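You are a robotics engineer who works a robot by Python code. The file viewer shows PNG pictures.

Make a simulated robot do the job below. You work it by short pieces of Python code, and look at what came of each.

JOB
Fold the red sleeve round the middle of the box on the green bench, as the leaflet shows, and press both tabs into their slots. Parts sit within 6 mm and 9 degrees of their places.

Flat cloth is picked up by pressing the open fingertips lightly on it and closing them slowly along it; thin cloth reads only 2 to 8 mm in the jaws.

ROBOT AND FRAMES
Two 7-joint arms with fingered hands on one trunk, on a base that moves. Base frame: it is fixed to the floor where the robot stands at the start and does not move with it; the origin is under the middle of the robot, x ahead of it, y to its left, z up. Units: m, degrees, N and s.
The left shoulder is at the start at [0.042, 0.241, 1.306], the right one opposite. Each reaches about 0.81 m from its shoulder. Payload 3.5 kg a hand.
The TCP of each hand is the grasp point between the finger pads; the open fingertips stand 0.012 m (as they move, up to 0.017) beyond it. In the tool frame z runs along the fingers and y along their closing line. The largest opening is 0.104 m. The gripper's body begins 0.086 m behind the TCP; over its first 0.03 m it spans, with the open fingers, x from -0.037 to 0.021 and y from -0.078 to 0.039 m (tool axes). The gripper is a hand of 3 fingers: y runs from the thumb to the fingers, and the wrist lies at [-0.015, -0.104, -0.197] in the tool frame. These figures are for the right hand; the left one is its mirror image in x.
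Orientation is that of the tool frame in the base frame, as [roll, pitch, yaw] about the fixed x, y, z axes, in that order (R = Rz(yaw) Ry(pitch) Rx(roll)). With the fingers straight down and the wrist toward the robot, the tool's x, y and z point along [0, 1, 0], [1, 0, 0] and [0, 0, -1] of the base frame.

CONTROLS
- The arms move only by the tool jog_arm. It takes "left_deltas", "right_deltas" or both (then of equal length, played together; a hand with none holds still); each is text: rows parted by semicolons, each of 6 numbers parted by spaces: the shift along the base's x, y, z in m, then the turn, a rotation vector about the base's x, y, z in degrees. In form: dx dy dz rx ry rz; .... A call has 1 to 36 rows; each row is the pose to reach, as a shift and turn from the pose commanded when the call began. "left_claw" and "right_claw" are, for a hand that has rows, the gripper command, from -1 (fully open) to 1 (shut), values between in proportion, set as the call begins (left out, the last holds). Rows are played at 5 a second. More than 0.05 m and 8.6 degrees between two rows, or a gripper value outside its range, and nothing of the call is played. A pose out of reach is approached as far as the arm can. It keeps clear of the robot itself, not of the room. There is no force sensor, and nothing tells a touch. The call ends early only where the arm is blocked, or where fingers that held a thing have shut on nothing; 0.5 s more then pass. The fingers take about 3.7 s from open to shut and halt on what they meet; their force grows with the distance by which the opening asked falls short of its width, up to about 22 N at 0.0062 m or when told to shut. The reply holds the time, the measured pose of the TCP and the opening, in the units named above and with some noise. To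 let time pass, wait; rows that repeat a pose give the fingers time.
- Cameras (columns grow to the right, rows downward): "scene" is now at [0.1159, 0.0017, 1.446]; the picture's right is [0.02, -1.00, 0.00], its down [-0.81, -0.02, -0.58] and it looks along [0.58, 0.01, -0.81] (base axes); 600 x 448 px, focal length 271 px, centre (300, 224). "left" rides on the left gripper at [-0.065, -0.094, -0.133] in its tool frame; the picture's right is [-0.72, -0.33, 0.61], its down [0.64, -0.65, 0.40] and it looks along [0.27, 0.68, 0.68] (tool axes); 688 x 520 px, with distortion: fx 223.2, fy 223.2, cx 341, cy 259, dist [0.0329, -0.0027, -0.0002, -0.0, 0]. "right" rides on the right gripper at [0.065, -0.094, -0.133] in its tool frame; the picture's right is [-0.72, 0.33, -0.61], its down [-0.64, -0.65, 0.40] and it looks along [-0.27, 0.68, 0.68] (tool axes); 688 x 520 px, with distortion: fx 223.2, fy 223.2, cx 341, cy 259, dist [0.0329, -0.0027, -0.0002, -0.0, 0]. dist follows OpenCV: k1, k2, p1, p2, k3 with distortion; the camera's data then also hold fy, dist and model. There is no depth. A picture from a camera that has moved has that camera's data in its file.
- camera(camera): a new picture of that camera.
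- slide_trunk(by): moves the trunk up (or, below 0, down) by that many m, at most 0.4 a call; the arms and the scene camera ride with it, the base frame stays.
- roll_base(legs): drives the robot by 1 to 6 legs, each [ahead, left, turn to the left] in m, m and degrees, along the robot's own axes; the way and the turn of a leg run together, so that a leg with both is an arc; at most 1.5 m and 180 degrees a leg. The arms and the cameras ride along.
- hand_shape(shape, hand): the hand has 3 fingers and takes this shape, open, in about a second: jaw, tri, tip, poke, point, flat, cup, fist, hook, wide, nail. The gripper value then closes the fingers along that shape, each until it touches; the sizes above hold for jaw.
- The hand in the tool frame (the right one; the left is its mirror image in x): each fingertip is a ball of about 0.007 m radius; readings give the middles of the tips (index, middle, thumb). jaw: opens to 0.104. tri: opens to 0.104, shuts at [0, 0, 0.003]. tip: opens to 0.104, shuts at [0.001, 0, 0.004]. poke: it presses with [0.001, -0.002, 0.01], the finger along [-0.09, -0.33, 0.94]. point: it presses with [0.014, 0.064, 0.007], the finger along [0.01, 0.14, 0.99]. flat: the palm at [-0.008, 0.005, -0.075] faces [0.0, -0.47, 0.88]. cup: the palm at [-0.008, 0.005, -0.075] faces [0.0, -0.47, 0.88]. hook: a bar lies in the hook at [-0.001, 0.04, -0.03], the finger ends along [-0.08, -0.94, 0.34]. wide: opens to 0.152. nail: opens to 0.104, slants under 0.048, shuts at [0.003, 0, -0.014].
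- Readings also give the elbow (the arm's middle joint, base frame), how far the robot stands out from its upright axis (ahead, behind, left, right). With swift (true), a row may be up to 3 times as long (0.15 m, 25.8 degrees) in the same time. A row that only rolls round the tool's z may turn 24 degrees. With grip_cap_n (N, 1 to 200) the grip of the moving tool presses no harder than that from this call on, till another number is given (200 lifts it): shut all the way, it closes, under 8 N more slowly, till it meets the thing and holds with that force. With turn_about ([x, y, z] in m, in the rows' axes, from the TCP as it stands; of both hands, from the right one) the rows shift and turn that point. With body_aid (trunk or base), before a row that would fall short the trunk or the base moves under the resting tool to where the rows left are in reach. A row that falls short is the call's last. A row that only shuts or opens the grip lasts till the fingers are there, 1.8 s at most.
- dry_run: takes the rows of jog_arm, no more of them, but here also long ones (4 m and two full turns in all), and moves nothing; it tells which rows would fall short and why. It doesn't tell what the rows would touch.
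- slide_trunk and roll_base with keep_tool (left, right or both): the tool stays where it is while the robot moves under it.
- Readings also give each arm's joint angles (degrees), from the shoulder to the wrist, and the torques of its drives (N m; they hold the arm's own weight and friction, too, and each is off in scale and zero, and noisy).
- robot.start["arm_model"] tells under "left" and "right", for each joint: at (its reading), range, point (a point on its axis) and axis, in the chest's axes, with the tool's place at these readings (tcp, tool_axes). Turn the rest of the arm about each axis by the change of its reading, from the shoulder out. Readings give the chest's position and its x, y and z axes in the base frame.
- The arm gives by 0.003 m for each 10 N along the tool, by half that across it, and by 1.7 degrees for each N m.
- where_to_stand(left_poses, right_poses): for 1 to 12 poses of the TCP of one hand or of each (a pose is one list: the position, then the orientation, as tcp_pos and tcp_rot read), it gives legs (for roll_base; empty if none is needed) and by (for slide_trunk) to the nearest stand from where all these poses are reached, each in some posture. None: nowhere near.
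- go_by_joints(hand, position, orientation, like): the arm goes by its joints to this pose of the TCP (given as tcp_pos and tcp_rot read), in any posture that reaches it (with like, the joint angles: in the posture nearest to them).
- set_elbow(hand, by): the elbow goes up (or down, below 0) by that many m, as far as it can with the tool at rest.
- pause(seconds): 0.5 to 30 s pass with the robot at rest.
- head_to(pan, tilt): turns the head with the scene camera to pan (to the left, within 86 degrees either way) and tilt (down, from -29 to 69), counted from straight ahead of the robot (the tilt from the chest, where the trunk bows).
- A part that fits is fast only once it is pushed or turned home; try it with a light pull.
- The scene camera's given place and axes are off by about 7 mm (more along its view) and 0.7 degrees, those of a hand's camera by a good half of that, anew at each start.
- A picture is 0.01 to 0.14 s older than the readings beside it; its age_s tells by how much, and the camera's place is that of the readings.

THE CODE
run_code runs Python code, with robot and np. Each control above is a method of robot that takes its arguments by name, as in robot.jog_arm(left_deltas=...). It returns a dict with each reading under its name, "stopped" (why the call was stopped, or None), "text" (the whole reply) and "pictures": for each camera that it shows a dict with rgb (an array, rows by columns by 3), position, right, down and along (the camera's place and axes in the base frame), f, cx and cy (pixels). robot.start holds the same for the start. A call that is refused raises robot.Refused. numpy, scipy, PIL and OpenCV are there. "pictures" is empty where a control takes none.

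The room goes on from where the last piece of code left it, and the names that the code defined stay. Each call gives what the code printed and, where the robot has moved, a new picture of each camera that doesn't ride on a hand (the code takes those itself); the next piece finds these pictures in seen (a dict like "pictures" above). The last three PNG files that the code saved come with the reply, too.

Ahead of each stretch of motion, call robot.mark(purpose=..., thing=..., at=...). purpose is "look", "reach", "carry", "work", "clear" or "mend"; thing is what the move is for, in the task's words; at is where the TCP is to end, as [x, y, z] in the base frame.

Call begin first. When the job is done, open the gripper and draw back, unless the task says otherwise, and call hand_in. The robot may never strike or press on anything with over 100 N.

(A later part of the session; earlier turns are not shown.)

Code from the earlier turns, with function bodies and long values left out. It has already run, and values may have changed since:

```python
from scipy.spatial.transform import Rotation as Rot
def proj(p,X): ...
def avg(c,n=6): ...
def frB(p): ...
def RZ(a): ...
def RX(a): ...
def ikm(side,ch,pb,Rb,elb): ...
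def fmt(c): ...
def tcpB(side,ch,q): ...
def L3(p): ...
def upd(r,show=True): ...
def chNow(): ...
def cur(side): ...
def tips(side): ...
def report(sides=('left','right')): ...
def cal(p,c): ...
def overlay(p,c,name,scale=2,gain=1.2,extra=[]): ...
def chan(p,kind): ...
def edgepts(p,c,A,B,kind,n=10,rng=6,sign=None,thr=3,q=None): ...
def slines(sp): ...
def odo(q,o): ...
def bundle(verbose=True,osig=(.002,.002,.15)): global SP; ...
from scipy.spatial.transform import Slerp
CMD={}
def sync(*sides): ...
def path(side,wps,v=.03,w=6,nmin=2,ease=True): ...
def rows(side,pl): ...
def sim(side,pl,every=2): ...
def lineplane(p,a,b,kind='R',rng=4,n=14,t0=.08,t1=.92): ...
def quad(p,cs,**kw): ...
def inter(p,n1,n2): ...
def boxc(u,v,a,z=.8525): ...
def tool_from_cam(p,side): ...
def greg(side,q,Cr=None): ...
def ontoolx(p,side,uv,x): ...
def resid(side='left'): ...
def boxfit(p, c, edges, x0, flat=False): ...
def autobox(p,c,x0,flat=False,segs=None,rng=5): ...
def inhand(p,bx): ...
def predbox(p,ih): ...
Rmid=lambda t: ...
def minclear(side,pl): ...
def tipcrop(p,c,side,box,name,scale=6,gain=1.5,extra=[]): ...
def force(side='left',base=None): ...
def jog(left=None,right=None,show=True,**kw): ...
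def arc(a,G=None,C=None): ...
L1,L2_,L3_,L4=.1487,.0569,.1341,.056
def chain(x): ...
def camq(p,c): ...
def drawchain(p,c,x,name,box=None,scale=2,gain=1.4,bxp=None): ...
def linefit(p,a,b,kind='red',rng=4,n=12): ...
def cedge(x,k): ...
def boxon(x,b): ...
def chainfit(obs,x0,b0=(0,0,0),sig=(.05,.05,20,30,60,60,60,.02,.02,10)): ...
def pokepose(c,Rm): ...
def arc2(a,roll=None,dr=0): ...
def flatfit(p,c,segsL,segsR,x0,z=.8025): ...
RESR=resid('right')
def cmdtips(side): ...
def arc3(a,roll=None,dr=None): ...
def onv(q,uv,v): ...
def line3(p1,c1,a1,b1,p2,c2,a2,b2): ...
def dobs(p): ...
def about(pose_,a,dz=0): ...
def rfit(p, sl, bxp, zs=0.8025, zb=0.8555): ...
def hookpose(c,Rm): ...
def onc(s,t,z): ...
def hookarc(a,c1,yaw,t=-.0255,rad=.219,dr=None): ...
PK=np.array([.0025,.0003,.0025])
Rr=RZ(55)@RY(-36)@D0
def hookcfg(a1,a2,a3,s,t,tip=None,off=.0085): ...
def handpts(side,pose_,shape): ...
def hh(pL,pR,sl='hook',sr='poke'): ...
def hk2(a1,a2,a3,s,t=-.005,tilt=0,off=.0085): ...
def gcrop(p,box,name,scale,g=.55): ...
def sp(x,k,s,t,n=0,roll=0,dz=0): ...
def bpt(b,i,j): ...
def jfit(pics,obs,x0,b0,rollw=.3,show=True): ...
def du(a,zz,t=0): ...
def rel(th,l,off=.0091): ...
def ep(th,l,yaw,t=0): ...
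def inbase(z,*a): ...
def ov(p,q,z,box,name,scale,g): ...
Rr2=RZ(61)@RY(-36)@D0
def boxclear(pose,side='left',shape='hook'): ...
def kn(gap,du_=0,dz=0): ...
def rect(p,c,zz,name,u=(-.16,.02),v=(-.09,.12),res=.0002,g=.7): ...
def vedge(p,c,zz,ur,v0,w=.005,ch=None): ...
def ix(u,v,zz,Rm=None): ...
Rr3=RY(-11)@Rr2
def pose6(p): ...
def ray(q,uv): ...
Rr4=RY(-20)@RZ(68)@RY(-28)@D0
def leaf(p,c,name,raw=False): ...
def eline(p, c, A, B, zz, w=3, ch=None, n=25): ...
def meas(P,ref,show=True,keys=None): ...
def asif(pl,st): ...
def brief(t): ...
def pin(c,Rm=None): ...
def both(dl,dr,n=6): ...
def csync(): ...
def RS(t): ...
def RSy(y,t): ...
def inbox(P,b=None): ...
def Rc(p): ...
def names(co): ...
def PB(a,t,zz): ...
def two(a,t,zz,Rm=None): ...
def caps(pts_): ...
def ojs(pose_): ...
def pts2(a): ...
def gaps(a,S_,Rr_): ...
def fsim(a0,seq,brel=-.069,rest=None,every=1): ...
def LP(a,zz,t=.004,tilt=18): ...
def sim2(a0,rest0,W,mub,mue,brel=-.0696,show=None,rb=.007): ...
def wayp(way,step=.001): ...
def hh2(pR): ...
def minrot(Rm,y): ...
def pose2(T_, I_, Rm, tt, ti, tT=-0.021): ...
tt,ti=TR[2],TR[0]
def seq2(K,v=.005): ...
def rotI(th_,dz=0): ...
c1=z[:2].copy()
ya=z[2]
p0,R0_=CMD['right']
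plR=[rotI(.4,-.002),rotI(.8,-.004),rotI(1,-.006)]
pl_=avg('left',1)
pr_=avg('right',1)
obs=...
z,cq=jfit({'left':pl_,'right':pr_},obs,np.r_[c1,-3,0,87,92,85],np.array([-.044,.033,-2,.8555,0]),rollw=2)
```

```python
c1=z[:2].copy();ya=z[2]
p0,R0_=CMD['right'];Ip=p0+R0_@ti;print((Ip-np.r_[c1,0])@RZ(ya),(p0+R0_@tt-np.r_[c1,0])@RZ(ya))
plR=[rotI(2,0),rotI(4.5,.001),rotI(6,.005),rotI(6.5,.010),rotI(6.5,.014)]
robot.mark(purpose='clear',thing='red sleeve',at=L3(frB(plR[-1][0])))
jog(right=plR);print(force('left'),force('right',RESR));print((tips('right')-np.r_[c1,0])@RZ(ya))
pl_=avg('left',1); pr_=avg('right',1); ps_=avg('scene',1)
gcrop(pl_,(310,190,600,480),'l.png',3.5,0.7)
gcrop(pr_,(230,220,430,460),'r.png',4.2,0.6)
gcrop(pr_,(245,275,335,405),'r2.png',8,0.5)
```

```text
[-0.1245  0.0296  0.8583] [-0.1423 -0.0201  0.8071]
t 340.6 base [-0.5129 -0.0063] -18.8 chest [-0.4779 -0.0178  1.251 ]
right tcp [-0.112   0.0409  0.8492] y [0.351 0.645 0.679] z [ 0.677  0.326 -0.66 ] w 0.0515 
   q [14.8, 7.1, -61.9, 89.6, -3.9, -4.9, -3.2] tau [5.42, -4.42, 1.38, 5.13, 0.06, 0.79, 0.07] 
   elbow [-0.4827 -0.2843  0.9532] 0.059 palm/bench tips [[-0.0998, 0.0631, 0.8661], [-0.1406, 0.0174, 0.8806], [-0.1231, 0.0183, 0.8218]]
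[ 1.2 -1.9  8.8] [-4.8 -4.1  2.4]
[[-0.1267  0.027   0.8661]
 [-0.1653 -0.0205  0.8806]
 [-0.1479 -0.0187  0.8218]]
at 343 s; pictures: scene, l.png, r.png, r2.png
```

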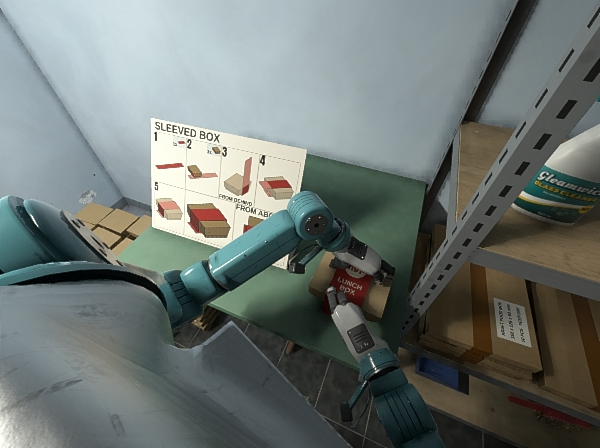

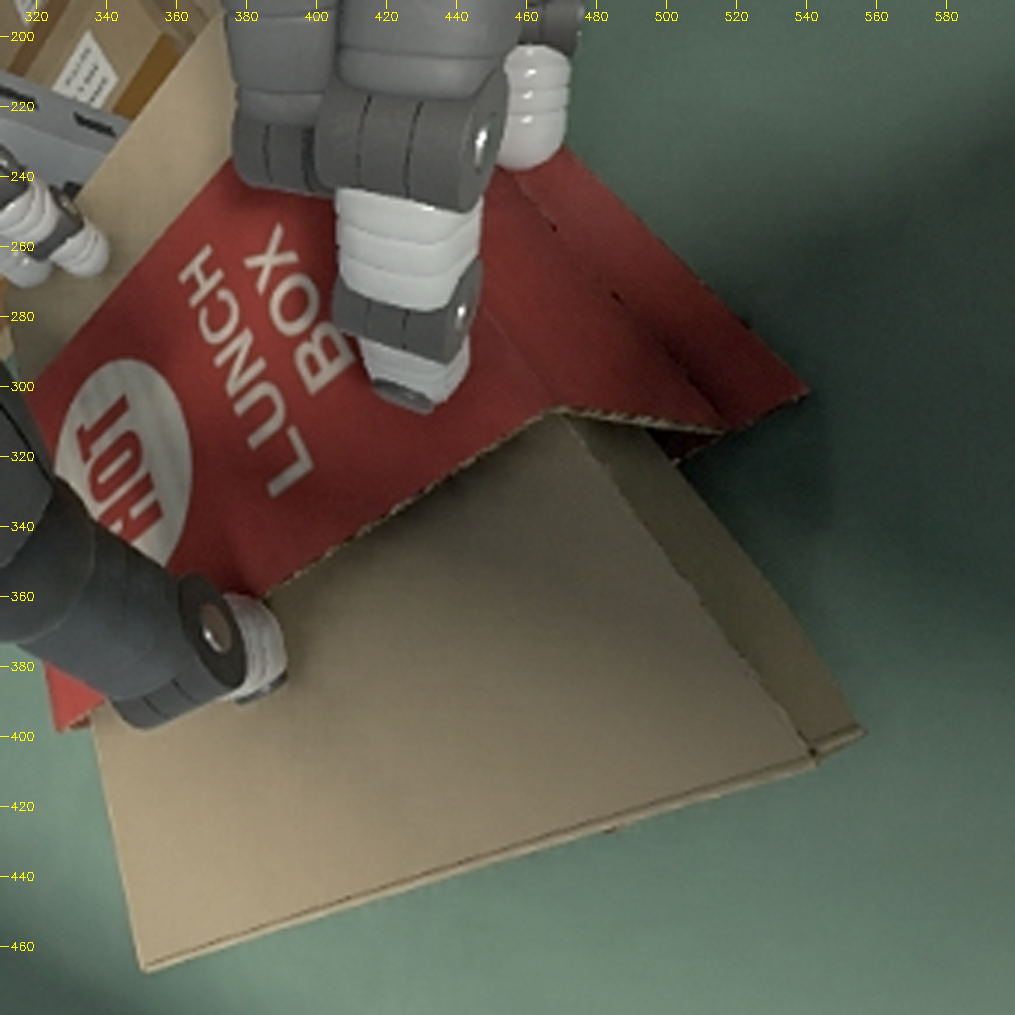

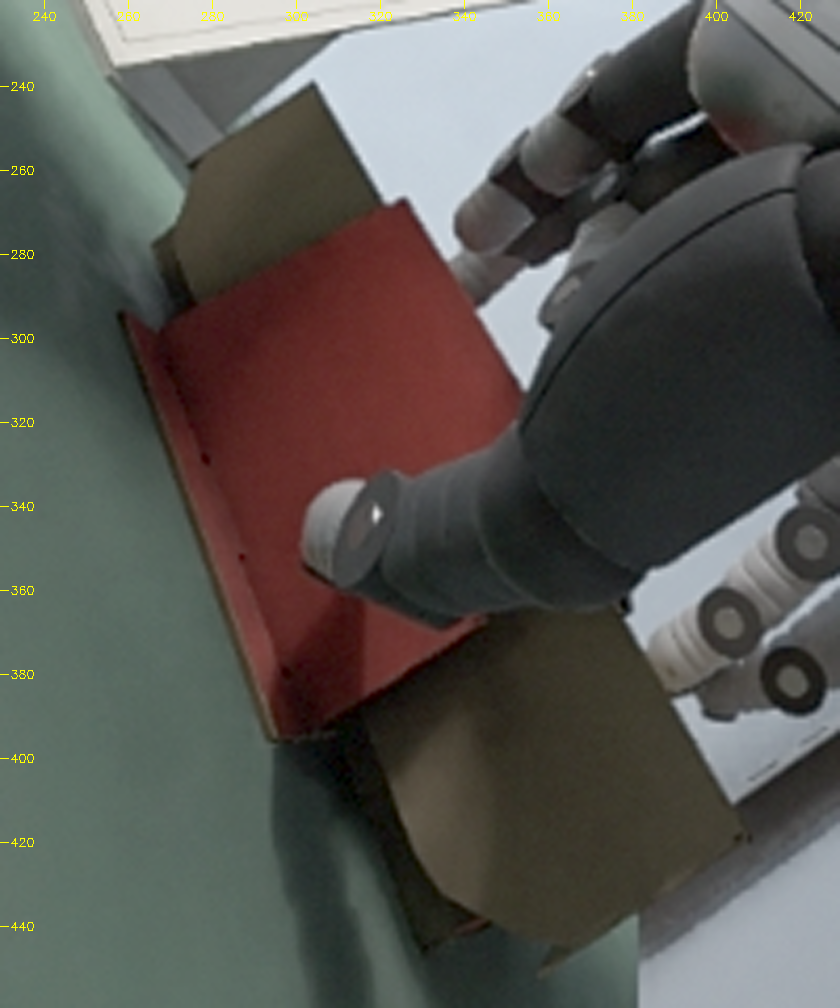

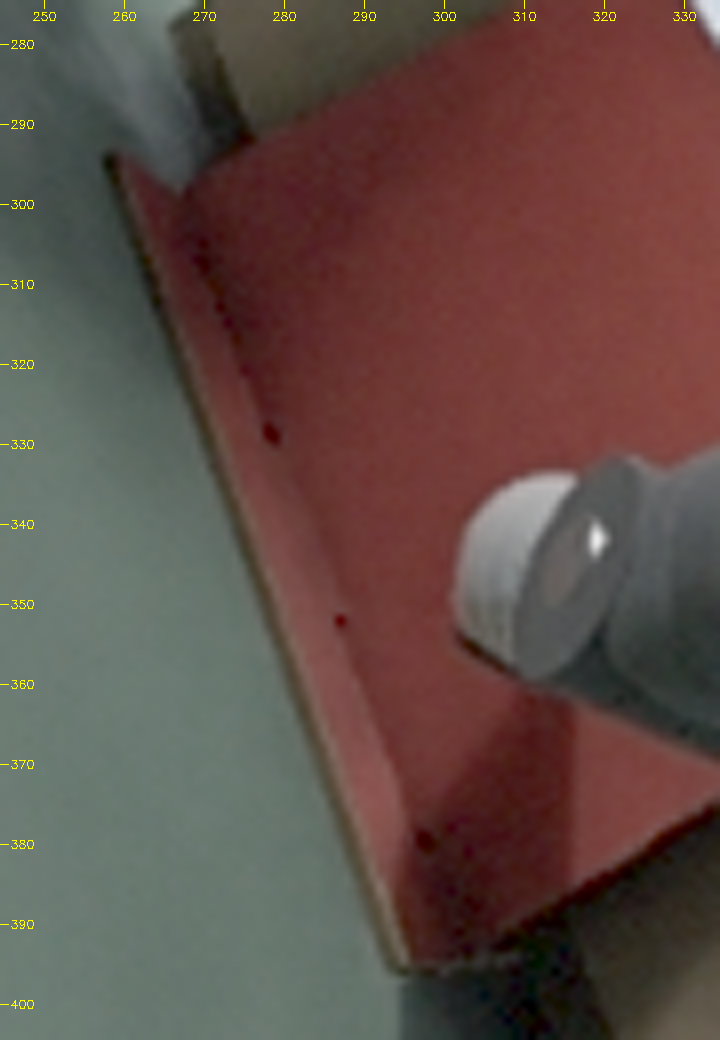

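```python
Rw=Slerp([0,1],Rot.from_matrix([Rr3,Rr4]))(.6).as_matrix()
print([hh2(pokepose(PB(-.124,t,zz),Rw)) for t in(-.02,.02) for zz in(.866,.9)],np.round(Rw@[-.09,-.33,.94],2))
Rm=Slerp([0,1],Rot.from_matrix([CMD['right'][1],Rw]))(.6).as_matrix()
plR=path('right',[pokepose(PB(-.147,-.002,.882),Rm),pokepose(PB(-.136,-.014,.898),Rw)],v=.012,w=5)
print([np.round((p_[0]+p_[1]@tt-np.r_[c1,0])@RZ(ya),3).tolist() for p_ in plR],min(hh2(p_) for p_ in plR))
ex=[pokepose(PB(-.124,-.02,.866),Rw),pokepose(PB(-.124,.02,.866),Rw),pokepose(PB(-.124,.02,.85),Rw)]
print(minclear('right',plR+ex),robot.dry_run(right_deltas=rows('right',plR+ex))['text'])
```

```text
[np.float64(0.021), np.float64(0.006), np.float64(0.015), np.float64(0.006)] [ 0.44  0.14 -0.89]
[[-0.15, -0.021, 0.828], [-0.153, -0.023, 0.837], [-0.154, -0.027, 0.848], [-0.153, -0.031, 0.858], [-0.149, -0.037, 0.867], [-0.143, -0.042, 0.873], [-0.14, -0.045, 0.875]] 0.017
(np.float64(0.062), 'cam', 'bench') every row is in reach
right fingertips at the last pose, as now bent (base frame): [[0.457, -0.044, 0.87], [0.453, -0.107, 0.888], [0.461, -0.102, 0.827]]
at 345 s; pictures: scene
```

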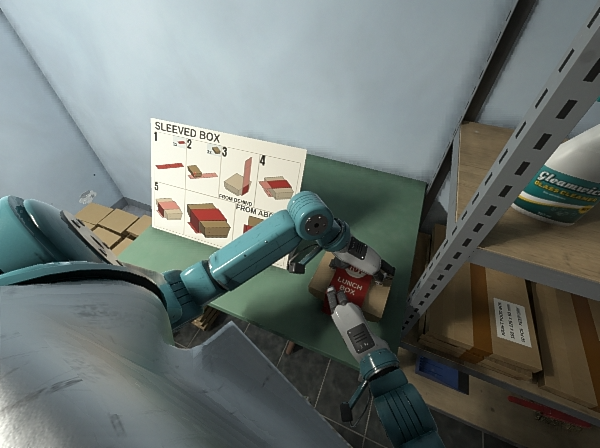

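```python
qm=cur('left')[0];q0,RL_=CMD['left'];qq=np.r_[qm[0]-.0005,(qm[1]+q0[1])/2,q0[2]]
plL=[(qq+[0,0,.002],RL_),(qq+[0,0,.006],RL_),(qq+[0,.001,.013],RL_)]
CMD['left']=plL[-1];plL+=path('left',[(qq+[0,.002,.045],RL_),([-.005,.05,.985],RL_)],v=.02,w=5);CMD['left']=(q0,RL_)
Rw=Rr2;Rm=Slerp([0,1],Rot.from_matrix([CMD['right'][1],Rw]))(.5).as_matrix()
plR=[CMD['right']]*4+path('right',[pokepose(PB(-.147,-.002,.882),Rm),pokepose(PB(-.127,-.018,.897),Rw)],v=.012,w=5.5)
n=max(len(plL),len(plR));plL+= [plL[-1]]*(n-len(plL));plR+=[plR[-1]]*(n-len(plR))
print(n,[np.round((p_[0]+p_[1]@tt-np.r_[c1,0])@RZ(ya),3).tolist() for p_ in plR],[hh(a,b,'jaw','poke') for a,b in zip(plL,plR)],minclear('left',plL))
ex=[pokepose(PB(-.124,-.02,.866),Rw),pokepose(PB(-.124,.02,.866),Rw),pokepose(PB(-.124,.02,.85),Rw)]
t_=robot.dry_run(left_deltas=rows('left',plL+[plL[-1]]*3),right_deltas=rows('right',plR+ex))['text'];print(t_,minclear('right',plR+ex))
if 'every row' in t_ and min(hh(a,b,'jaw','poke') for a,b in zip(plL,plR))>.02 and minclear('left',plL)[0]>.03 and minclear('right',plR+ex)[0]>.02:
    robot.mark(purpose='reach',thing='tabs',at=L3(frB(ex[0][0])))
    r=jog(left=plL,right=plR)
    if not r['stopped']: upd(robot.hand_shape(shape='poke',hand='right'))
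    print((tips('right')-np.r_[c1,0])@RZ(ya),force('right',RESR))
    pl_=avg('left',3); pr_=avg('right',3); ps_=avg('scene',3)
    gcrop(pl_,(310,130,650,460),'l.png',3,0.7)
    gcrop(pr_,(170,200,450,480),'r.png',3.6,0.6)
    gcrop(ps_,(295,220,415,330),'s.png',7,0.8)
```

```text
12 [[-0.148, -0.02, 0.823], [-0.148, -0.02, 0.823], [-0.148, -0.02, 0.823], [-0.148, -0.02, 0.823], [-0.151, -0.021, 0.828], [-0.155, -0.022, 0.837], [-0.157, -0.025, 0.847], [-0.158, -0.029, 0.856], [-0.156, -0.033, 0.863], [-0.15, -0.039, 0.869], [-0.142, -0.044, 0.873], [-0.138, -0.046, 0.874]] [np.float64(0.047), np.float64(0.048), np.float64(0.049), np.float64(0.051), np.float64(0.055), np.float64(0.06), np.float64(0.066), np.float64(0.075), np.float64(0.082), np.float64(0.079), np.float64(0.071), np.float64(0.065)] (np.float64(0.087), 'palm', 'post')
every row is in reach
left fingertips at the last pose, as now bent (base frame): [[0.56, -0.094, 0.979], [0.579, -0.097, 0.984], [0.522, 0.003, 0.983]]
right fingertips at the last pose, as now bent (base frame): [[0.464, -0.044, 0.869], [0.461, -0.107, 0.888], [0.454, -0.102, 0.827]] (np.float64(0.06), 'palm', 'bench')
t 350.3 base [-0.5129 -0.0063] -18.8 chest [-0.4775 -0.0177  1.2513]
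left tcp [-0.0052  0.05    0.9849] y [ 0.061 -0.998  0.   ] z [ 0.275  0.017 -0.961] w 0.1028 
   q [26.1, 28.8, -7.6, 119.9, 54.1, -93.2, -40.9] tau [9.0, 3.67, 2.87, 3.63, 0.14, 0.64, -0.01] 
   elbow [-0.2214  0.2998  1.0146] 0.106 palm/post tips [[-0.0066, -0.0077, 0.98], [0.0095, -0.0087, 0.9838], [-0.0088, 0.1102, 0.9833]]
right tcp [-0.1005  0.0138  0.897 ] y [0.396 0.704 0.589] z [ 0.283  0.517 -0.808] w 0.0583 
   q [60.1, 18.2, -95.8, 92.7, 40.7, -3.4, 14.6] tau [9.95, -1.13, 5.69, 3.01, -0.04, 0.93, 0.12] 
   elbow [-0.333  -0.3938  1.0778] 0.087 palm/post tips [[-0.0854, 0.0412, 0.9155], [-0.1086, -0.0175, 0.9332], [-0.1146, -0.0104, 0.8726]]
t 351.9 base [-0.5129 -0.0063] -18.8 chest [-0.4775 -0.0177  1.2513]
left tcp [-0.0054  0.0499  0.9847] y [ 0.061 -0.998  0.   ] z [ 0.275  0.017 -0.961] w 0.1028 
   q [26.1, 28.8, -7.7, 119.9, 54.1, -93.2, -40.9] tau [9.43, 4.2, 2.87, 3.56, 0.14, 0.57, -0.06] 
   elbow [-0.2214  0.2998  1.0146] 0.106 palm/post tips [[-0.0068, -0.0078, 0.9798], [0.0094, -0.0088, 0.9836], [-0.009, 0.1101, 0.9831]]
right tcp [-0.101   0.0139  0.897 ] y [0.396 0.704 0.589] z [ 0.283  0.517 -0.808] w 0.0 
   q [60.0, 18.2, -95.7, 92.8, 40.6, -3.6, 14.5] tau [10.58, -1.26, 5.84, 2.91, 0.03, 0.81, 0.05] 
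   elbow [-0.333  -0.3937  1.0749] 0.087 palm/post tips [[-0.0984, 0.022, 0.8966], [-0.1064, -0.014, 0.9286], [-0.121, 0.0004, 0.9272]]
[[-0.1234 -0.014   0.8966]
 [-0.1297 -0.0502  0.9286]
 [-0.145  -0.0366  0.9272]] [-2.8 -3.7  2.2]
at 352 s; pictures: scene, l.png, r.png, s.png
```

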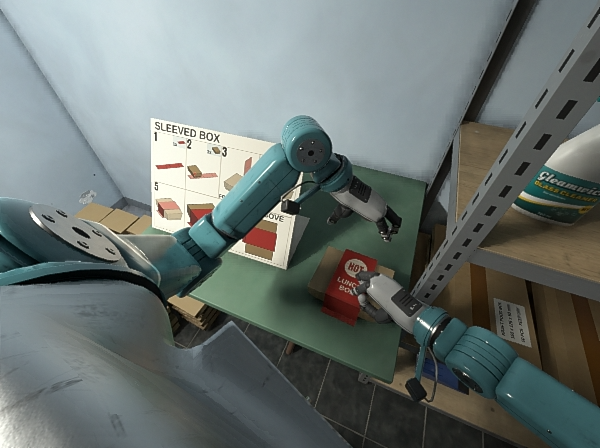

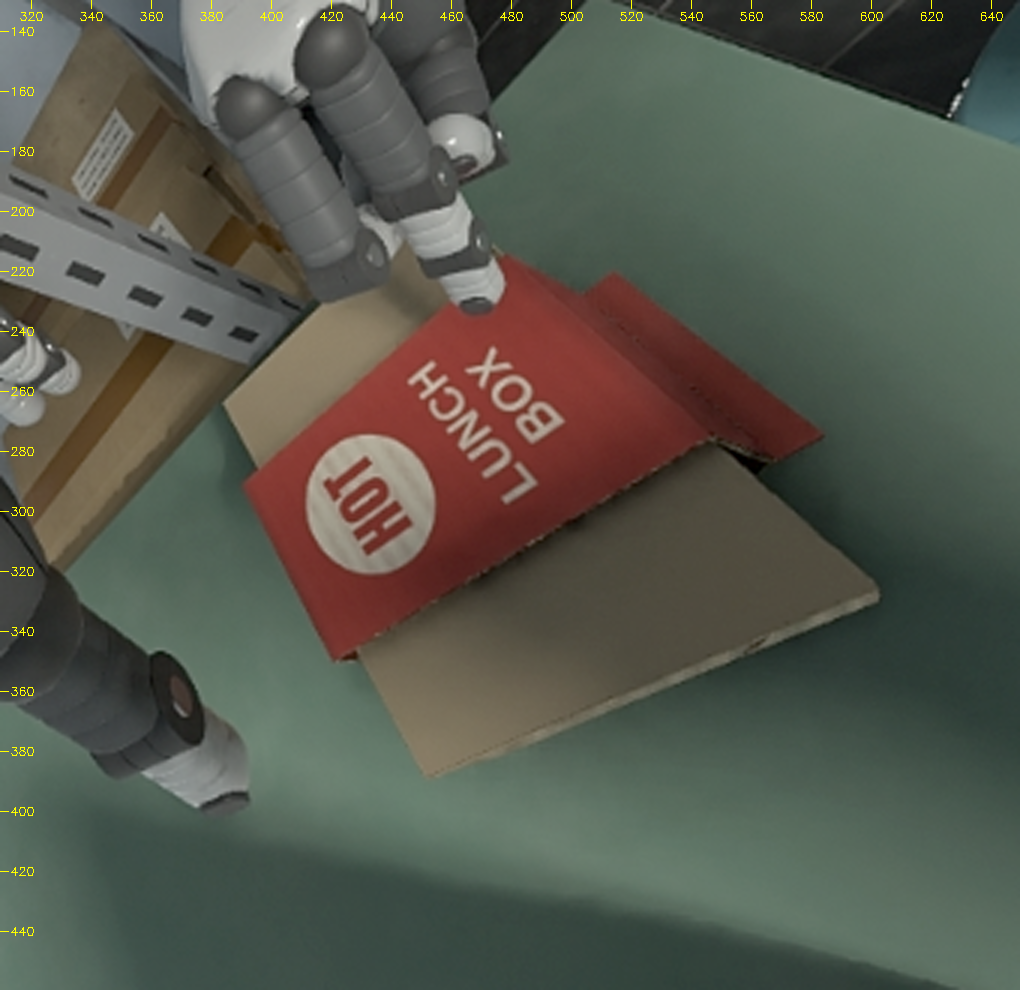

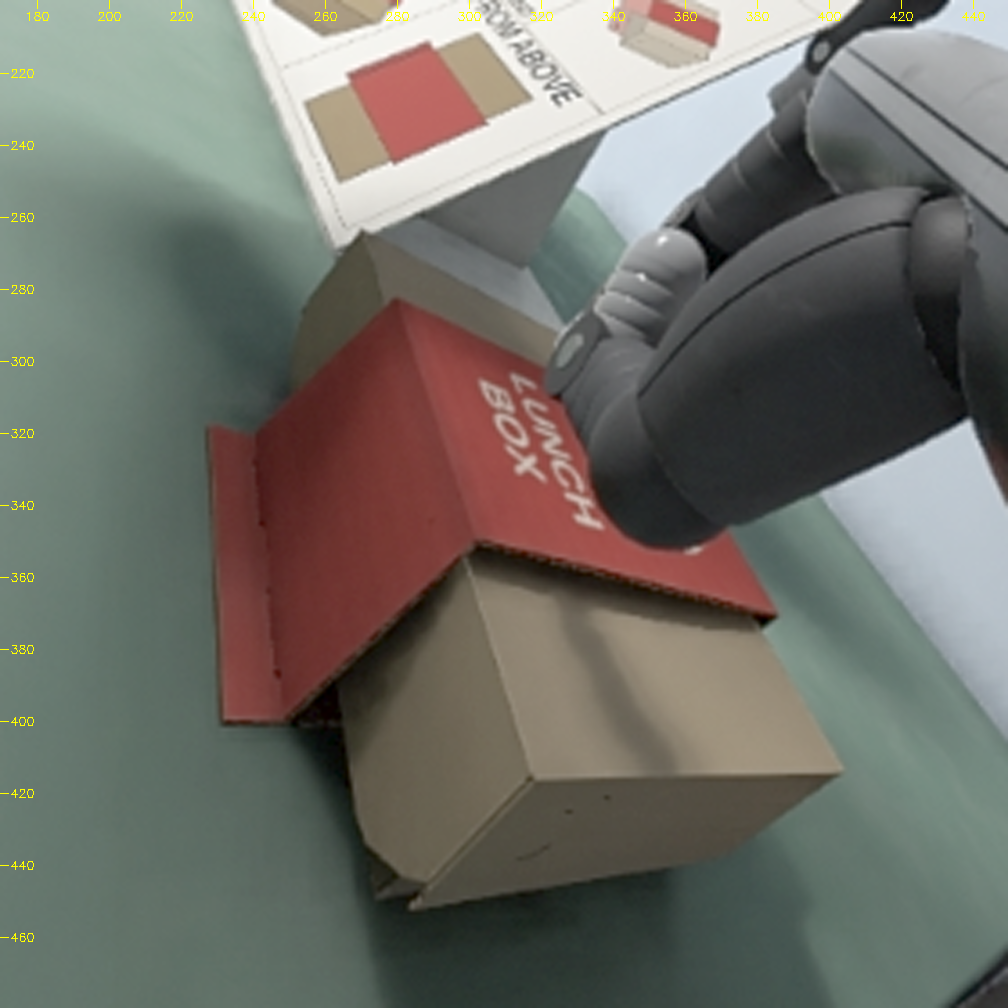

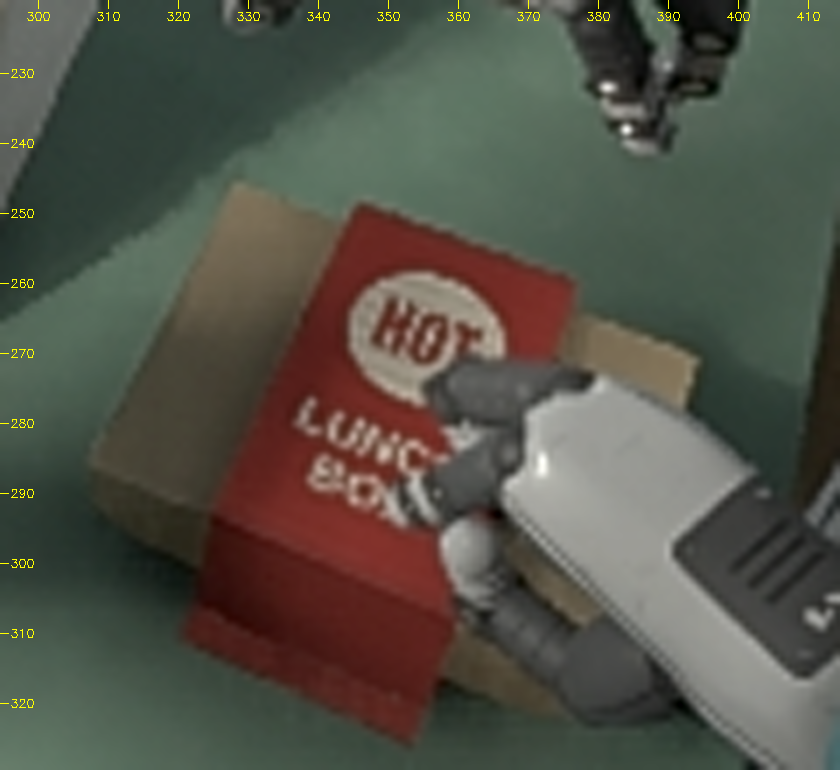

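```python
obs=[('left',('b',-1,1),(602,325.5)),('left',('b',1,1),(451.5,388.3)),('left',('b',1,-1),(383.5,263)),('left',(3,0,.04),(546,276)),('left',(3,0,-.04),(479,215)),('left',(3,L4,.04),(566,283.3)),('left',(0,0,.04),(584.3,274.7)),('left',(0,0,-.04),(514,220)),('left',(2,0,.04),(420.7,349.5)),('left',(2,0,-.04),(391,292)),
('right',(0,0,.04),(227.5,318)),('right',(0,0,-.04),(231,401)),('right',('b',-1,-1),(318,416)),('right',('b',1,-1),(404,414)),('right',('b',-1,1),(271,263.5)),('right',(3,0,.04),(280,283)),('right',(3,0,-.04),(301.5,351.5)),('right',(2,0,-.04),(385,371)),('right',(3,L4,-.04),(250,400)),('right',(3,L4,.04),(240.5,320.5)),
('scene',('b',-1,1),(307.3,285)),('scene',('b',1,1),(327.7,245.3)),('scene',('b',1,-1),(394.6,270.7)),('scene',(0,0,.04),(320.3,310.7)),('scene',(0,0,-.04),(353.7,326.3)),('scene',(2,0,.04),(345.5,248.5)),('scene',(2,0,-.04),(377.3,260.3))]
z,cq=jfit({'left':pl_,'right':pr_,'scene':ps_},obs,np.r_[c1,-3,0,87,92,86],np.array([-.044,.033,-3,.8555,0]),rollw=2)
print('c3',inbase(z,3,0,0)-[L1,0,0],'end',inbase(z,3,L4,0)-[L1,0,0],(tips('right')-np.r_[z[:2],0])@RZ(z[2]))
gcrop(pr_,(220,310,330,410),'r2.png',9,0.55)
zA=z.copy();prA=pr_;plA=pl_
print(np.round((tips('right')-cur('right')[0])@cur('right')[1],4))
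```

```text
sleeve [ 0.0258  0.0309 -2.6063  0.295  87.2655 92.4632 86.8957  0.1546] total 266.6 box [-0.0428  0.0333 -2.9859  0.856   0.0284] cams [ 0.0001 -0.0006 -0.0002  0.0469  0.3028  0.0621  0.0002  0.0007  0.0006 -0.1749 -0.1081  0.0202 -0.0003 -0.0001  0.0002 -0.0882 -0.0235 -0.0263]
res [[-0.1, 0.2], [-0.4, 0.4], [0.5, 0.3], [-0.1, -0.6], [-0.7, 0.5], [0.3, 0.1], [-0.2, -0.3], [0.3, 0.0], [0.5, 0.2], [0.1, -1.0], [-0.2, 0.2], [0.4, -0.5], [0.3, 0.0], [0.2, 0.5], [-1.1, -0.7], [-0.8, 0.9], [0.3, -0.1], [0.1, 0.3], [-0.2, -0.6], [0.6, 0.2], [-0.4, 0.6], [0.7, -0.0], [0.1, -0.2], [-0.2, 0.3], [-0.2, -0.0], [0.0, -0.4], [0.1, -0.3]]
box rel (ideal -0.0676,0) [-0.0686 -0.0007] c3 [-0.1057  0.0367  0.8592] end [-0.1087  0.037   0.8032] slot [-0.1092  0.037   0.8017]
c3 [-0.1314  0.      0.0575] end [-0.1347  0.      0.0016] [[-0.1237 -0.0146  0.8966]
 [-0.13   -0.0509  0.9286]
 [-0.1453 -0.0372  0.9272]]
[[ 0.0017  0.0064  0.0052]
 [-0.0087 -0.0032 -0.0415]
 [ 0.0111  0.0003 -0.0371]]
at 352 s; pictures: r2.png
```

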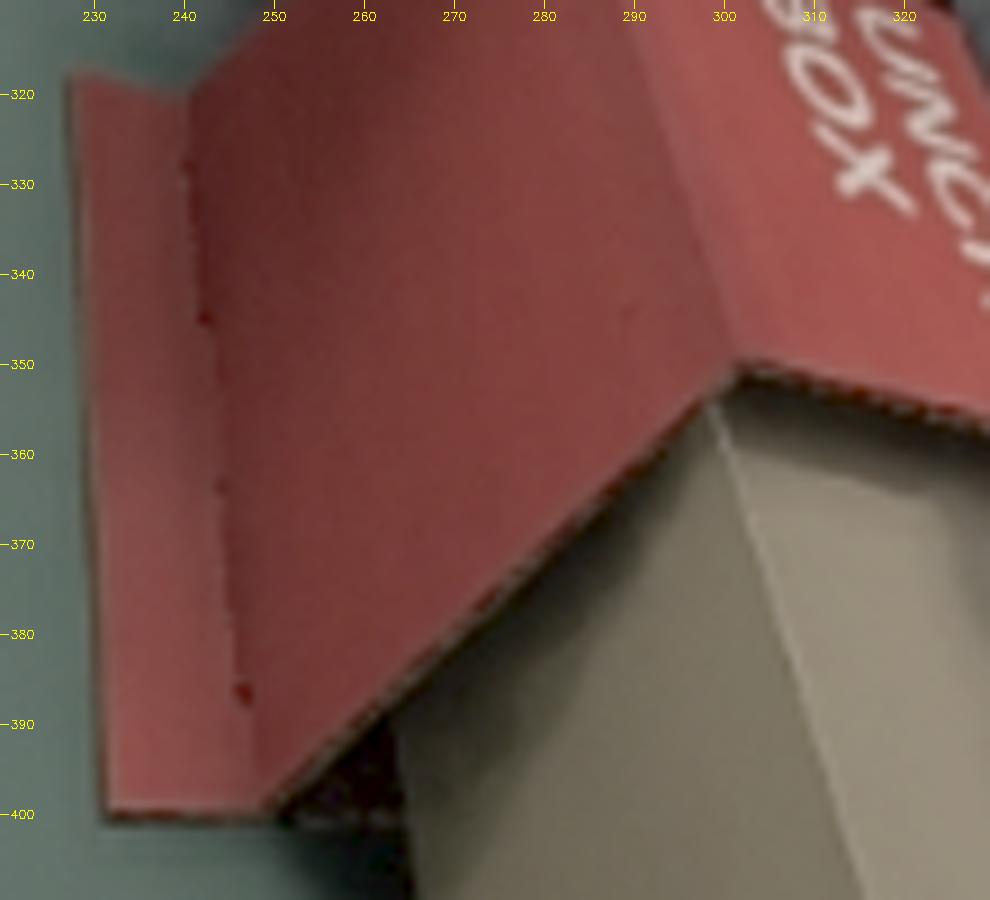

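```python
c1=z[:2].copy();ya=z[2]
PK=((cmdtips('right')[0]-CMD['right'][0])@CMD['right'][1])[0];print(PK)
def pk(a,t,zz): return pokepose(PB(a,t,zz),Rw)
plR=path('right',[pk(-.1235,-.02,.870)],v=.012,w=5)+[pk(-.1235,-.02,zz) for zz in(.866,.862,.859)]
robot.mark(purpose='work',thing='tabs',at=L3(frB(pk(-.1235,-.02,.866)[0])))
jog(right=plR);print(force('right',RESR),(tips('right')[0]-np.r_[c1,0])@RZ(ya))
pl_=avg('left',1); pr_=avg('right',1)
gcrop(pl_,(370,170,620,400),'l.png',4,0.7)
gcrop(pr_,(210,220,450,460),'r.png',4,0.6)
```

```text
[0.0018 0.0057 0.0052]
t 354.0 base [-0.5129 -0.0063] -18.8 chest [-0.4783 -0.018   1.2515]
right tcp [-0.0986  0.0098  0.8673] y [0.391 0.7   0.598] z [ 0.287  0.524 -0.802] w 0.0 
   q [59.2, 16.7, -99.3, 86.5, 40.2, 3.1, 14.4] tau [7.08, 0.28, 0.69, -0.85, -0.09, -1.39, -0.14] 
   elbow [-0.3325 -0.3847  1.071 ] 0.084 palm/post tips [[-0.099, 0.0123, 0.8648], [-0.1059, -0.0223, 0.903], [-0.1173, -0.0112, 0.8989]]
[-5.4 -6.7 15.9] [-0.1238 -0.0243  0.8648]
at 354 s; pictures: scene, l.png, r.png
```

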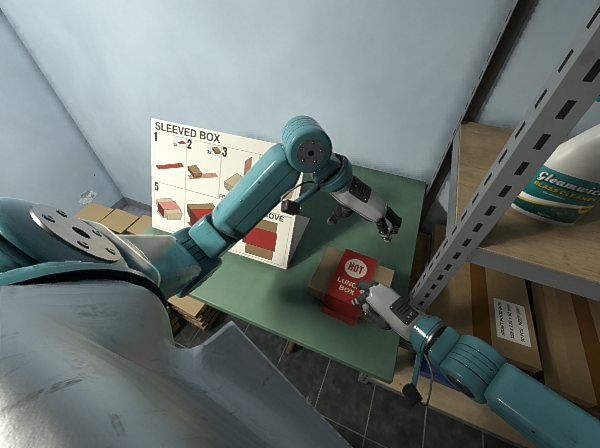

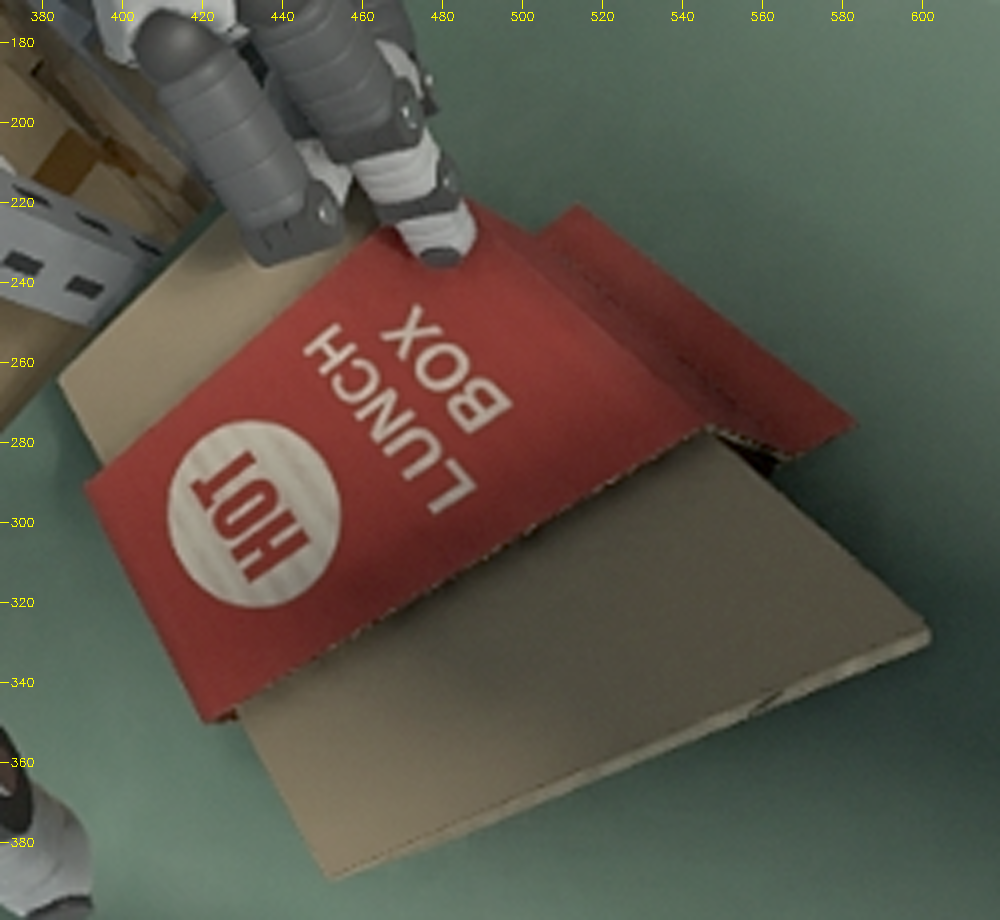

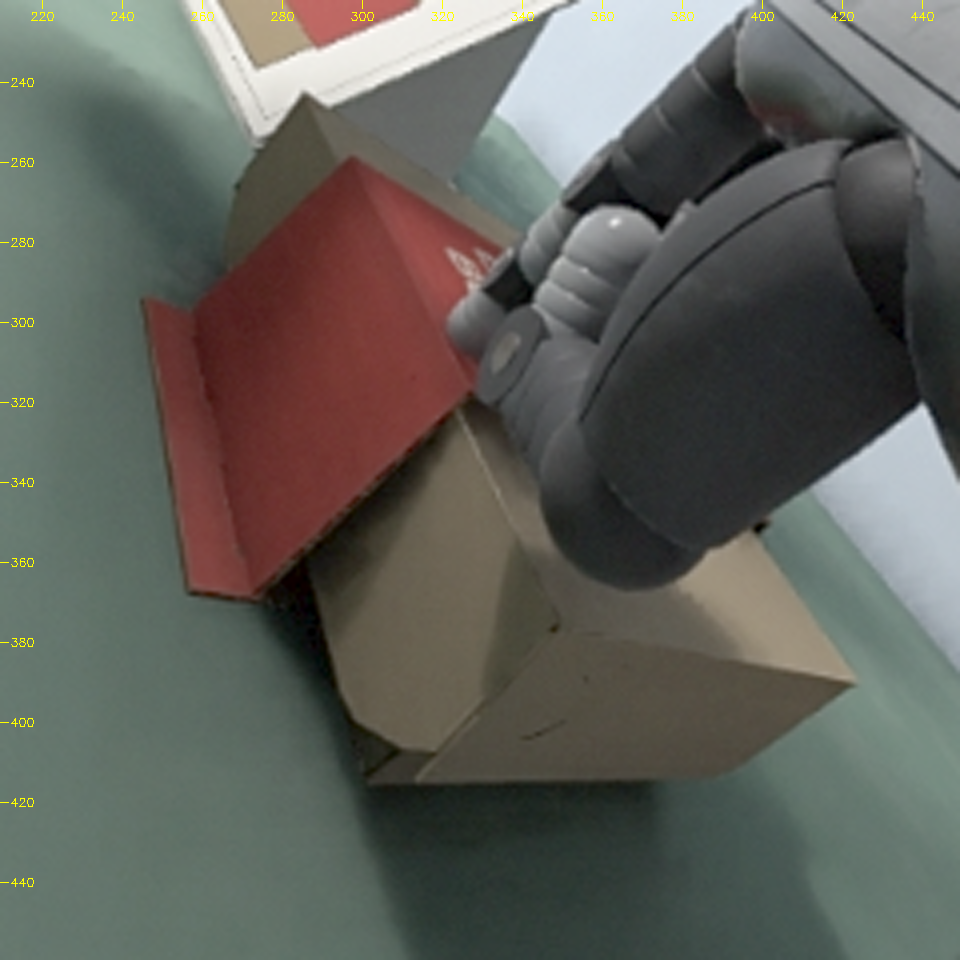

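```python
plR=[pk(-.1245,-.0205,.8555),pk(-.1255,-.021,.852)]
jog(right=plR);print(force('right',RESR),(tips('right')[0]-np.r_[c1,0])@RZ(ya))
pl_=avg('left',1); pr_=avg('right',1)
gcrop(pl_,(370,170,620,400),'l.png',4,0.7)
gcrop(pr_,(210,220,450,460),'r.png',4,0.6)
```

```text
t 354.8 base [-0.5129 -0.0063] -18.8 chest [-0.4796 -0.0199  1.2524]
right tcp [-0.1008  0.0073  0.8656] y [0.388 0.696 0.605] z [ 0.291  0.53  -0.797] w 0.0 
   q [58.8, 17.0, -99.4, 86.3, 40.0, 4.2, 14.2] tau [3.7, 0.95, -2.5, -1.98, -0.34, -2.89, -0.32] 
   elbow [-0.3343 -0.3855  1.0719] 0.085 palm/post tips [[-0.1001, 0.0136, 0.8645], [-0.1082, -0.0251, 0.901], [-0.1196, -0.0139, 0.897]]
[-5.1 -9.  24.2] [-0.125  -0.023   0.8645]
at 355 s; pictures: scene, l.png, r.png
```

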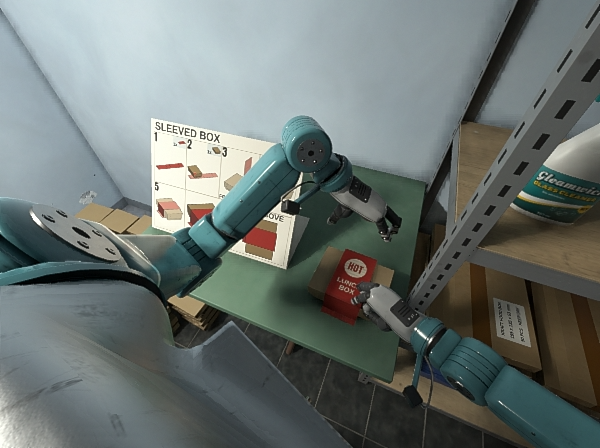

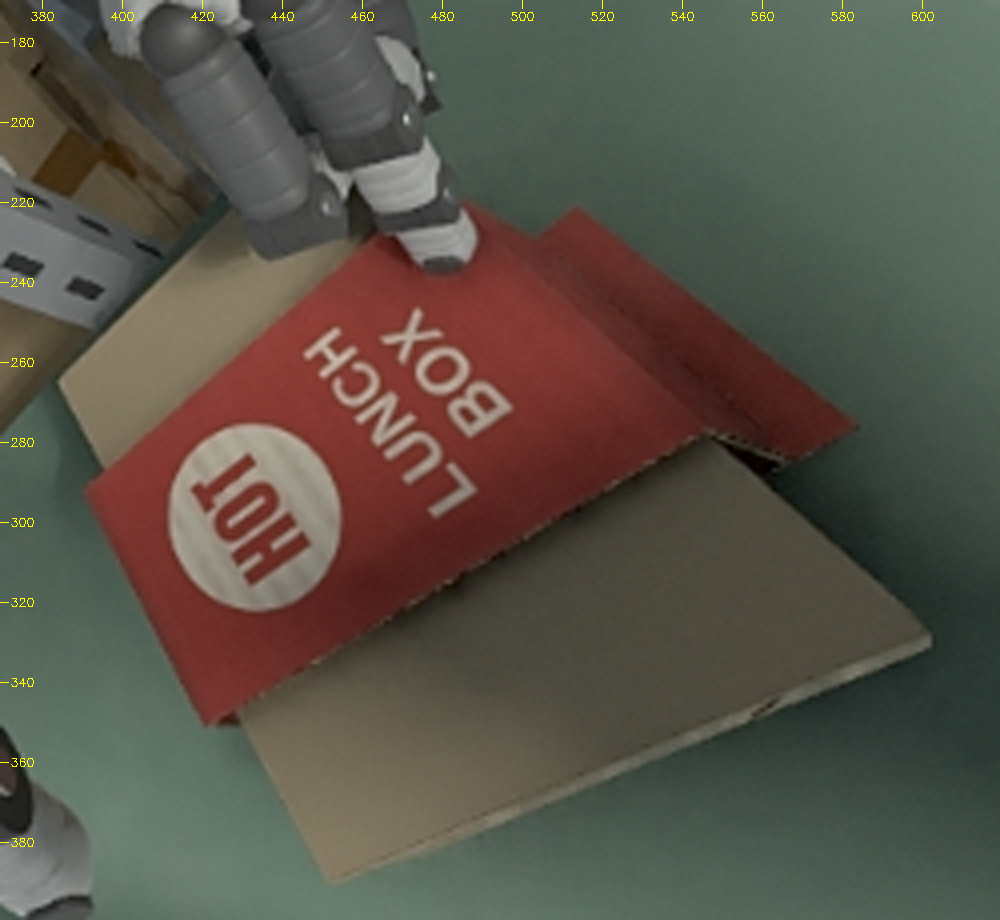

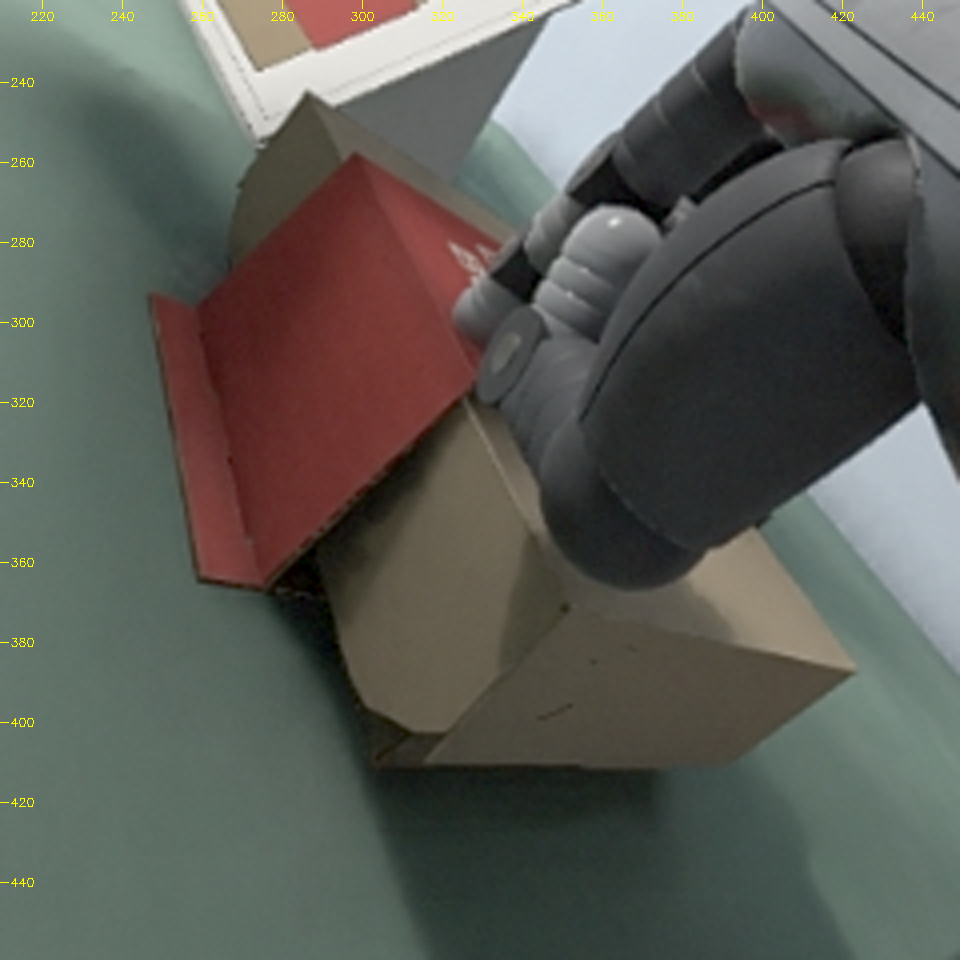

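```python
plR=[pk(-.1245,-.0205,.859),pk(-.124,-.020,.868),pk(-.124,-.016,.876),pk(-.1235,-.002,.880),pk(-.1235,.014,.879),pk(-.1235,.0215,.874),pk(-.1235,.022,.869),pk(-.1235,.022,.864),pk(-.1238,.022,.859),pk(-.1245,.0215,.855),pk(-.1255,.021,.8515)]
robot.mark(purpose='work',thing='tabs',at=L3(frB(pk(-.1235,.022,.866)[0])))
jog(right=plR);print(force('right',RESR),(tips('right')[0]-np.r_[c1,0])@RZ(ya))
pl_=avg('left',1); pr_=avg('right',1)
gcrop(pl_,(370,170,620,400),'l.png',4,0.7)
gcrop(pr_,(210,220,470,500),'r.png',3.6,0.6)
```

```text
t 357.5 base [-0.5129 -0.0063] -18.8 chest [-0.4795 -0.0198  1.2524]
right tcp [-0.1003  0.0494  0.8654] y [0.386 0.694 0.607] z [ 0.293  0.532 -0.794] w 0.0 
   q [54.8, 10.9, -95.6, 83.0, 38.0, 0.1, 12.9] tau [2.79, 1.6, -3.13, -2.41, -0.28, -3.27, -0.28] 
   elbow [-0.328  -0.3529  1.053 ] 0.087 palm/bench tips [[-0.0993, 0.0543, 0.8645], [-0.1078, 0.017, 0.9007], [-0.1192, 0.0282, 0.8967]]
[-3.7 -8.  25.1] [-0.1261  0.0177  0.8645]
at 357 s; pictures: scene, l.png, r.png
```

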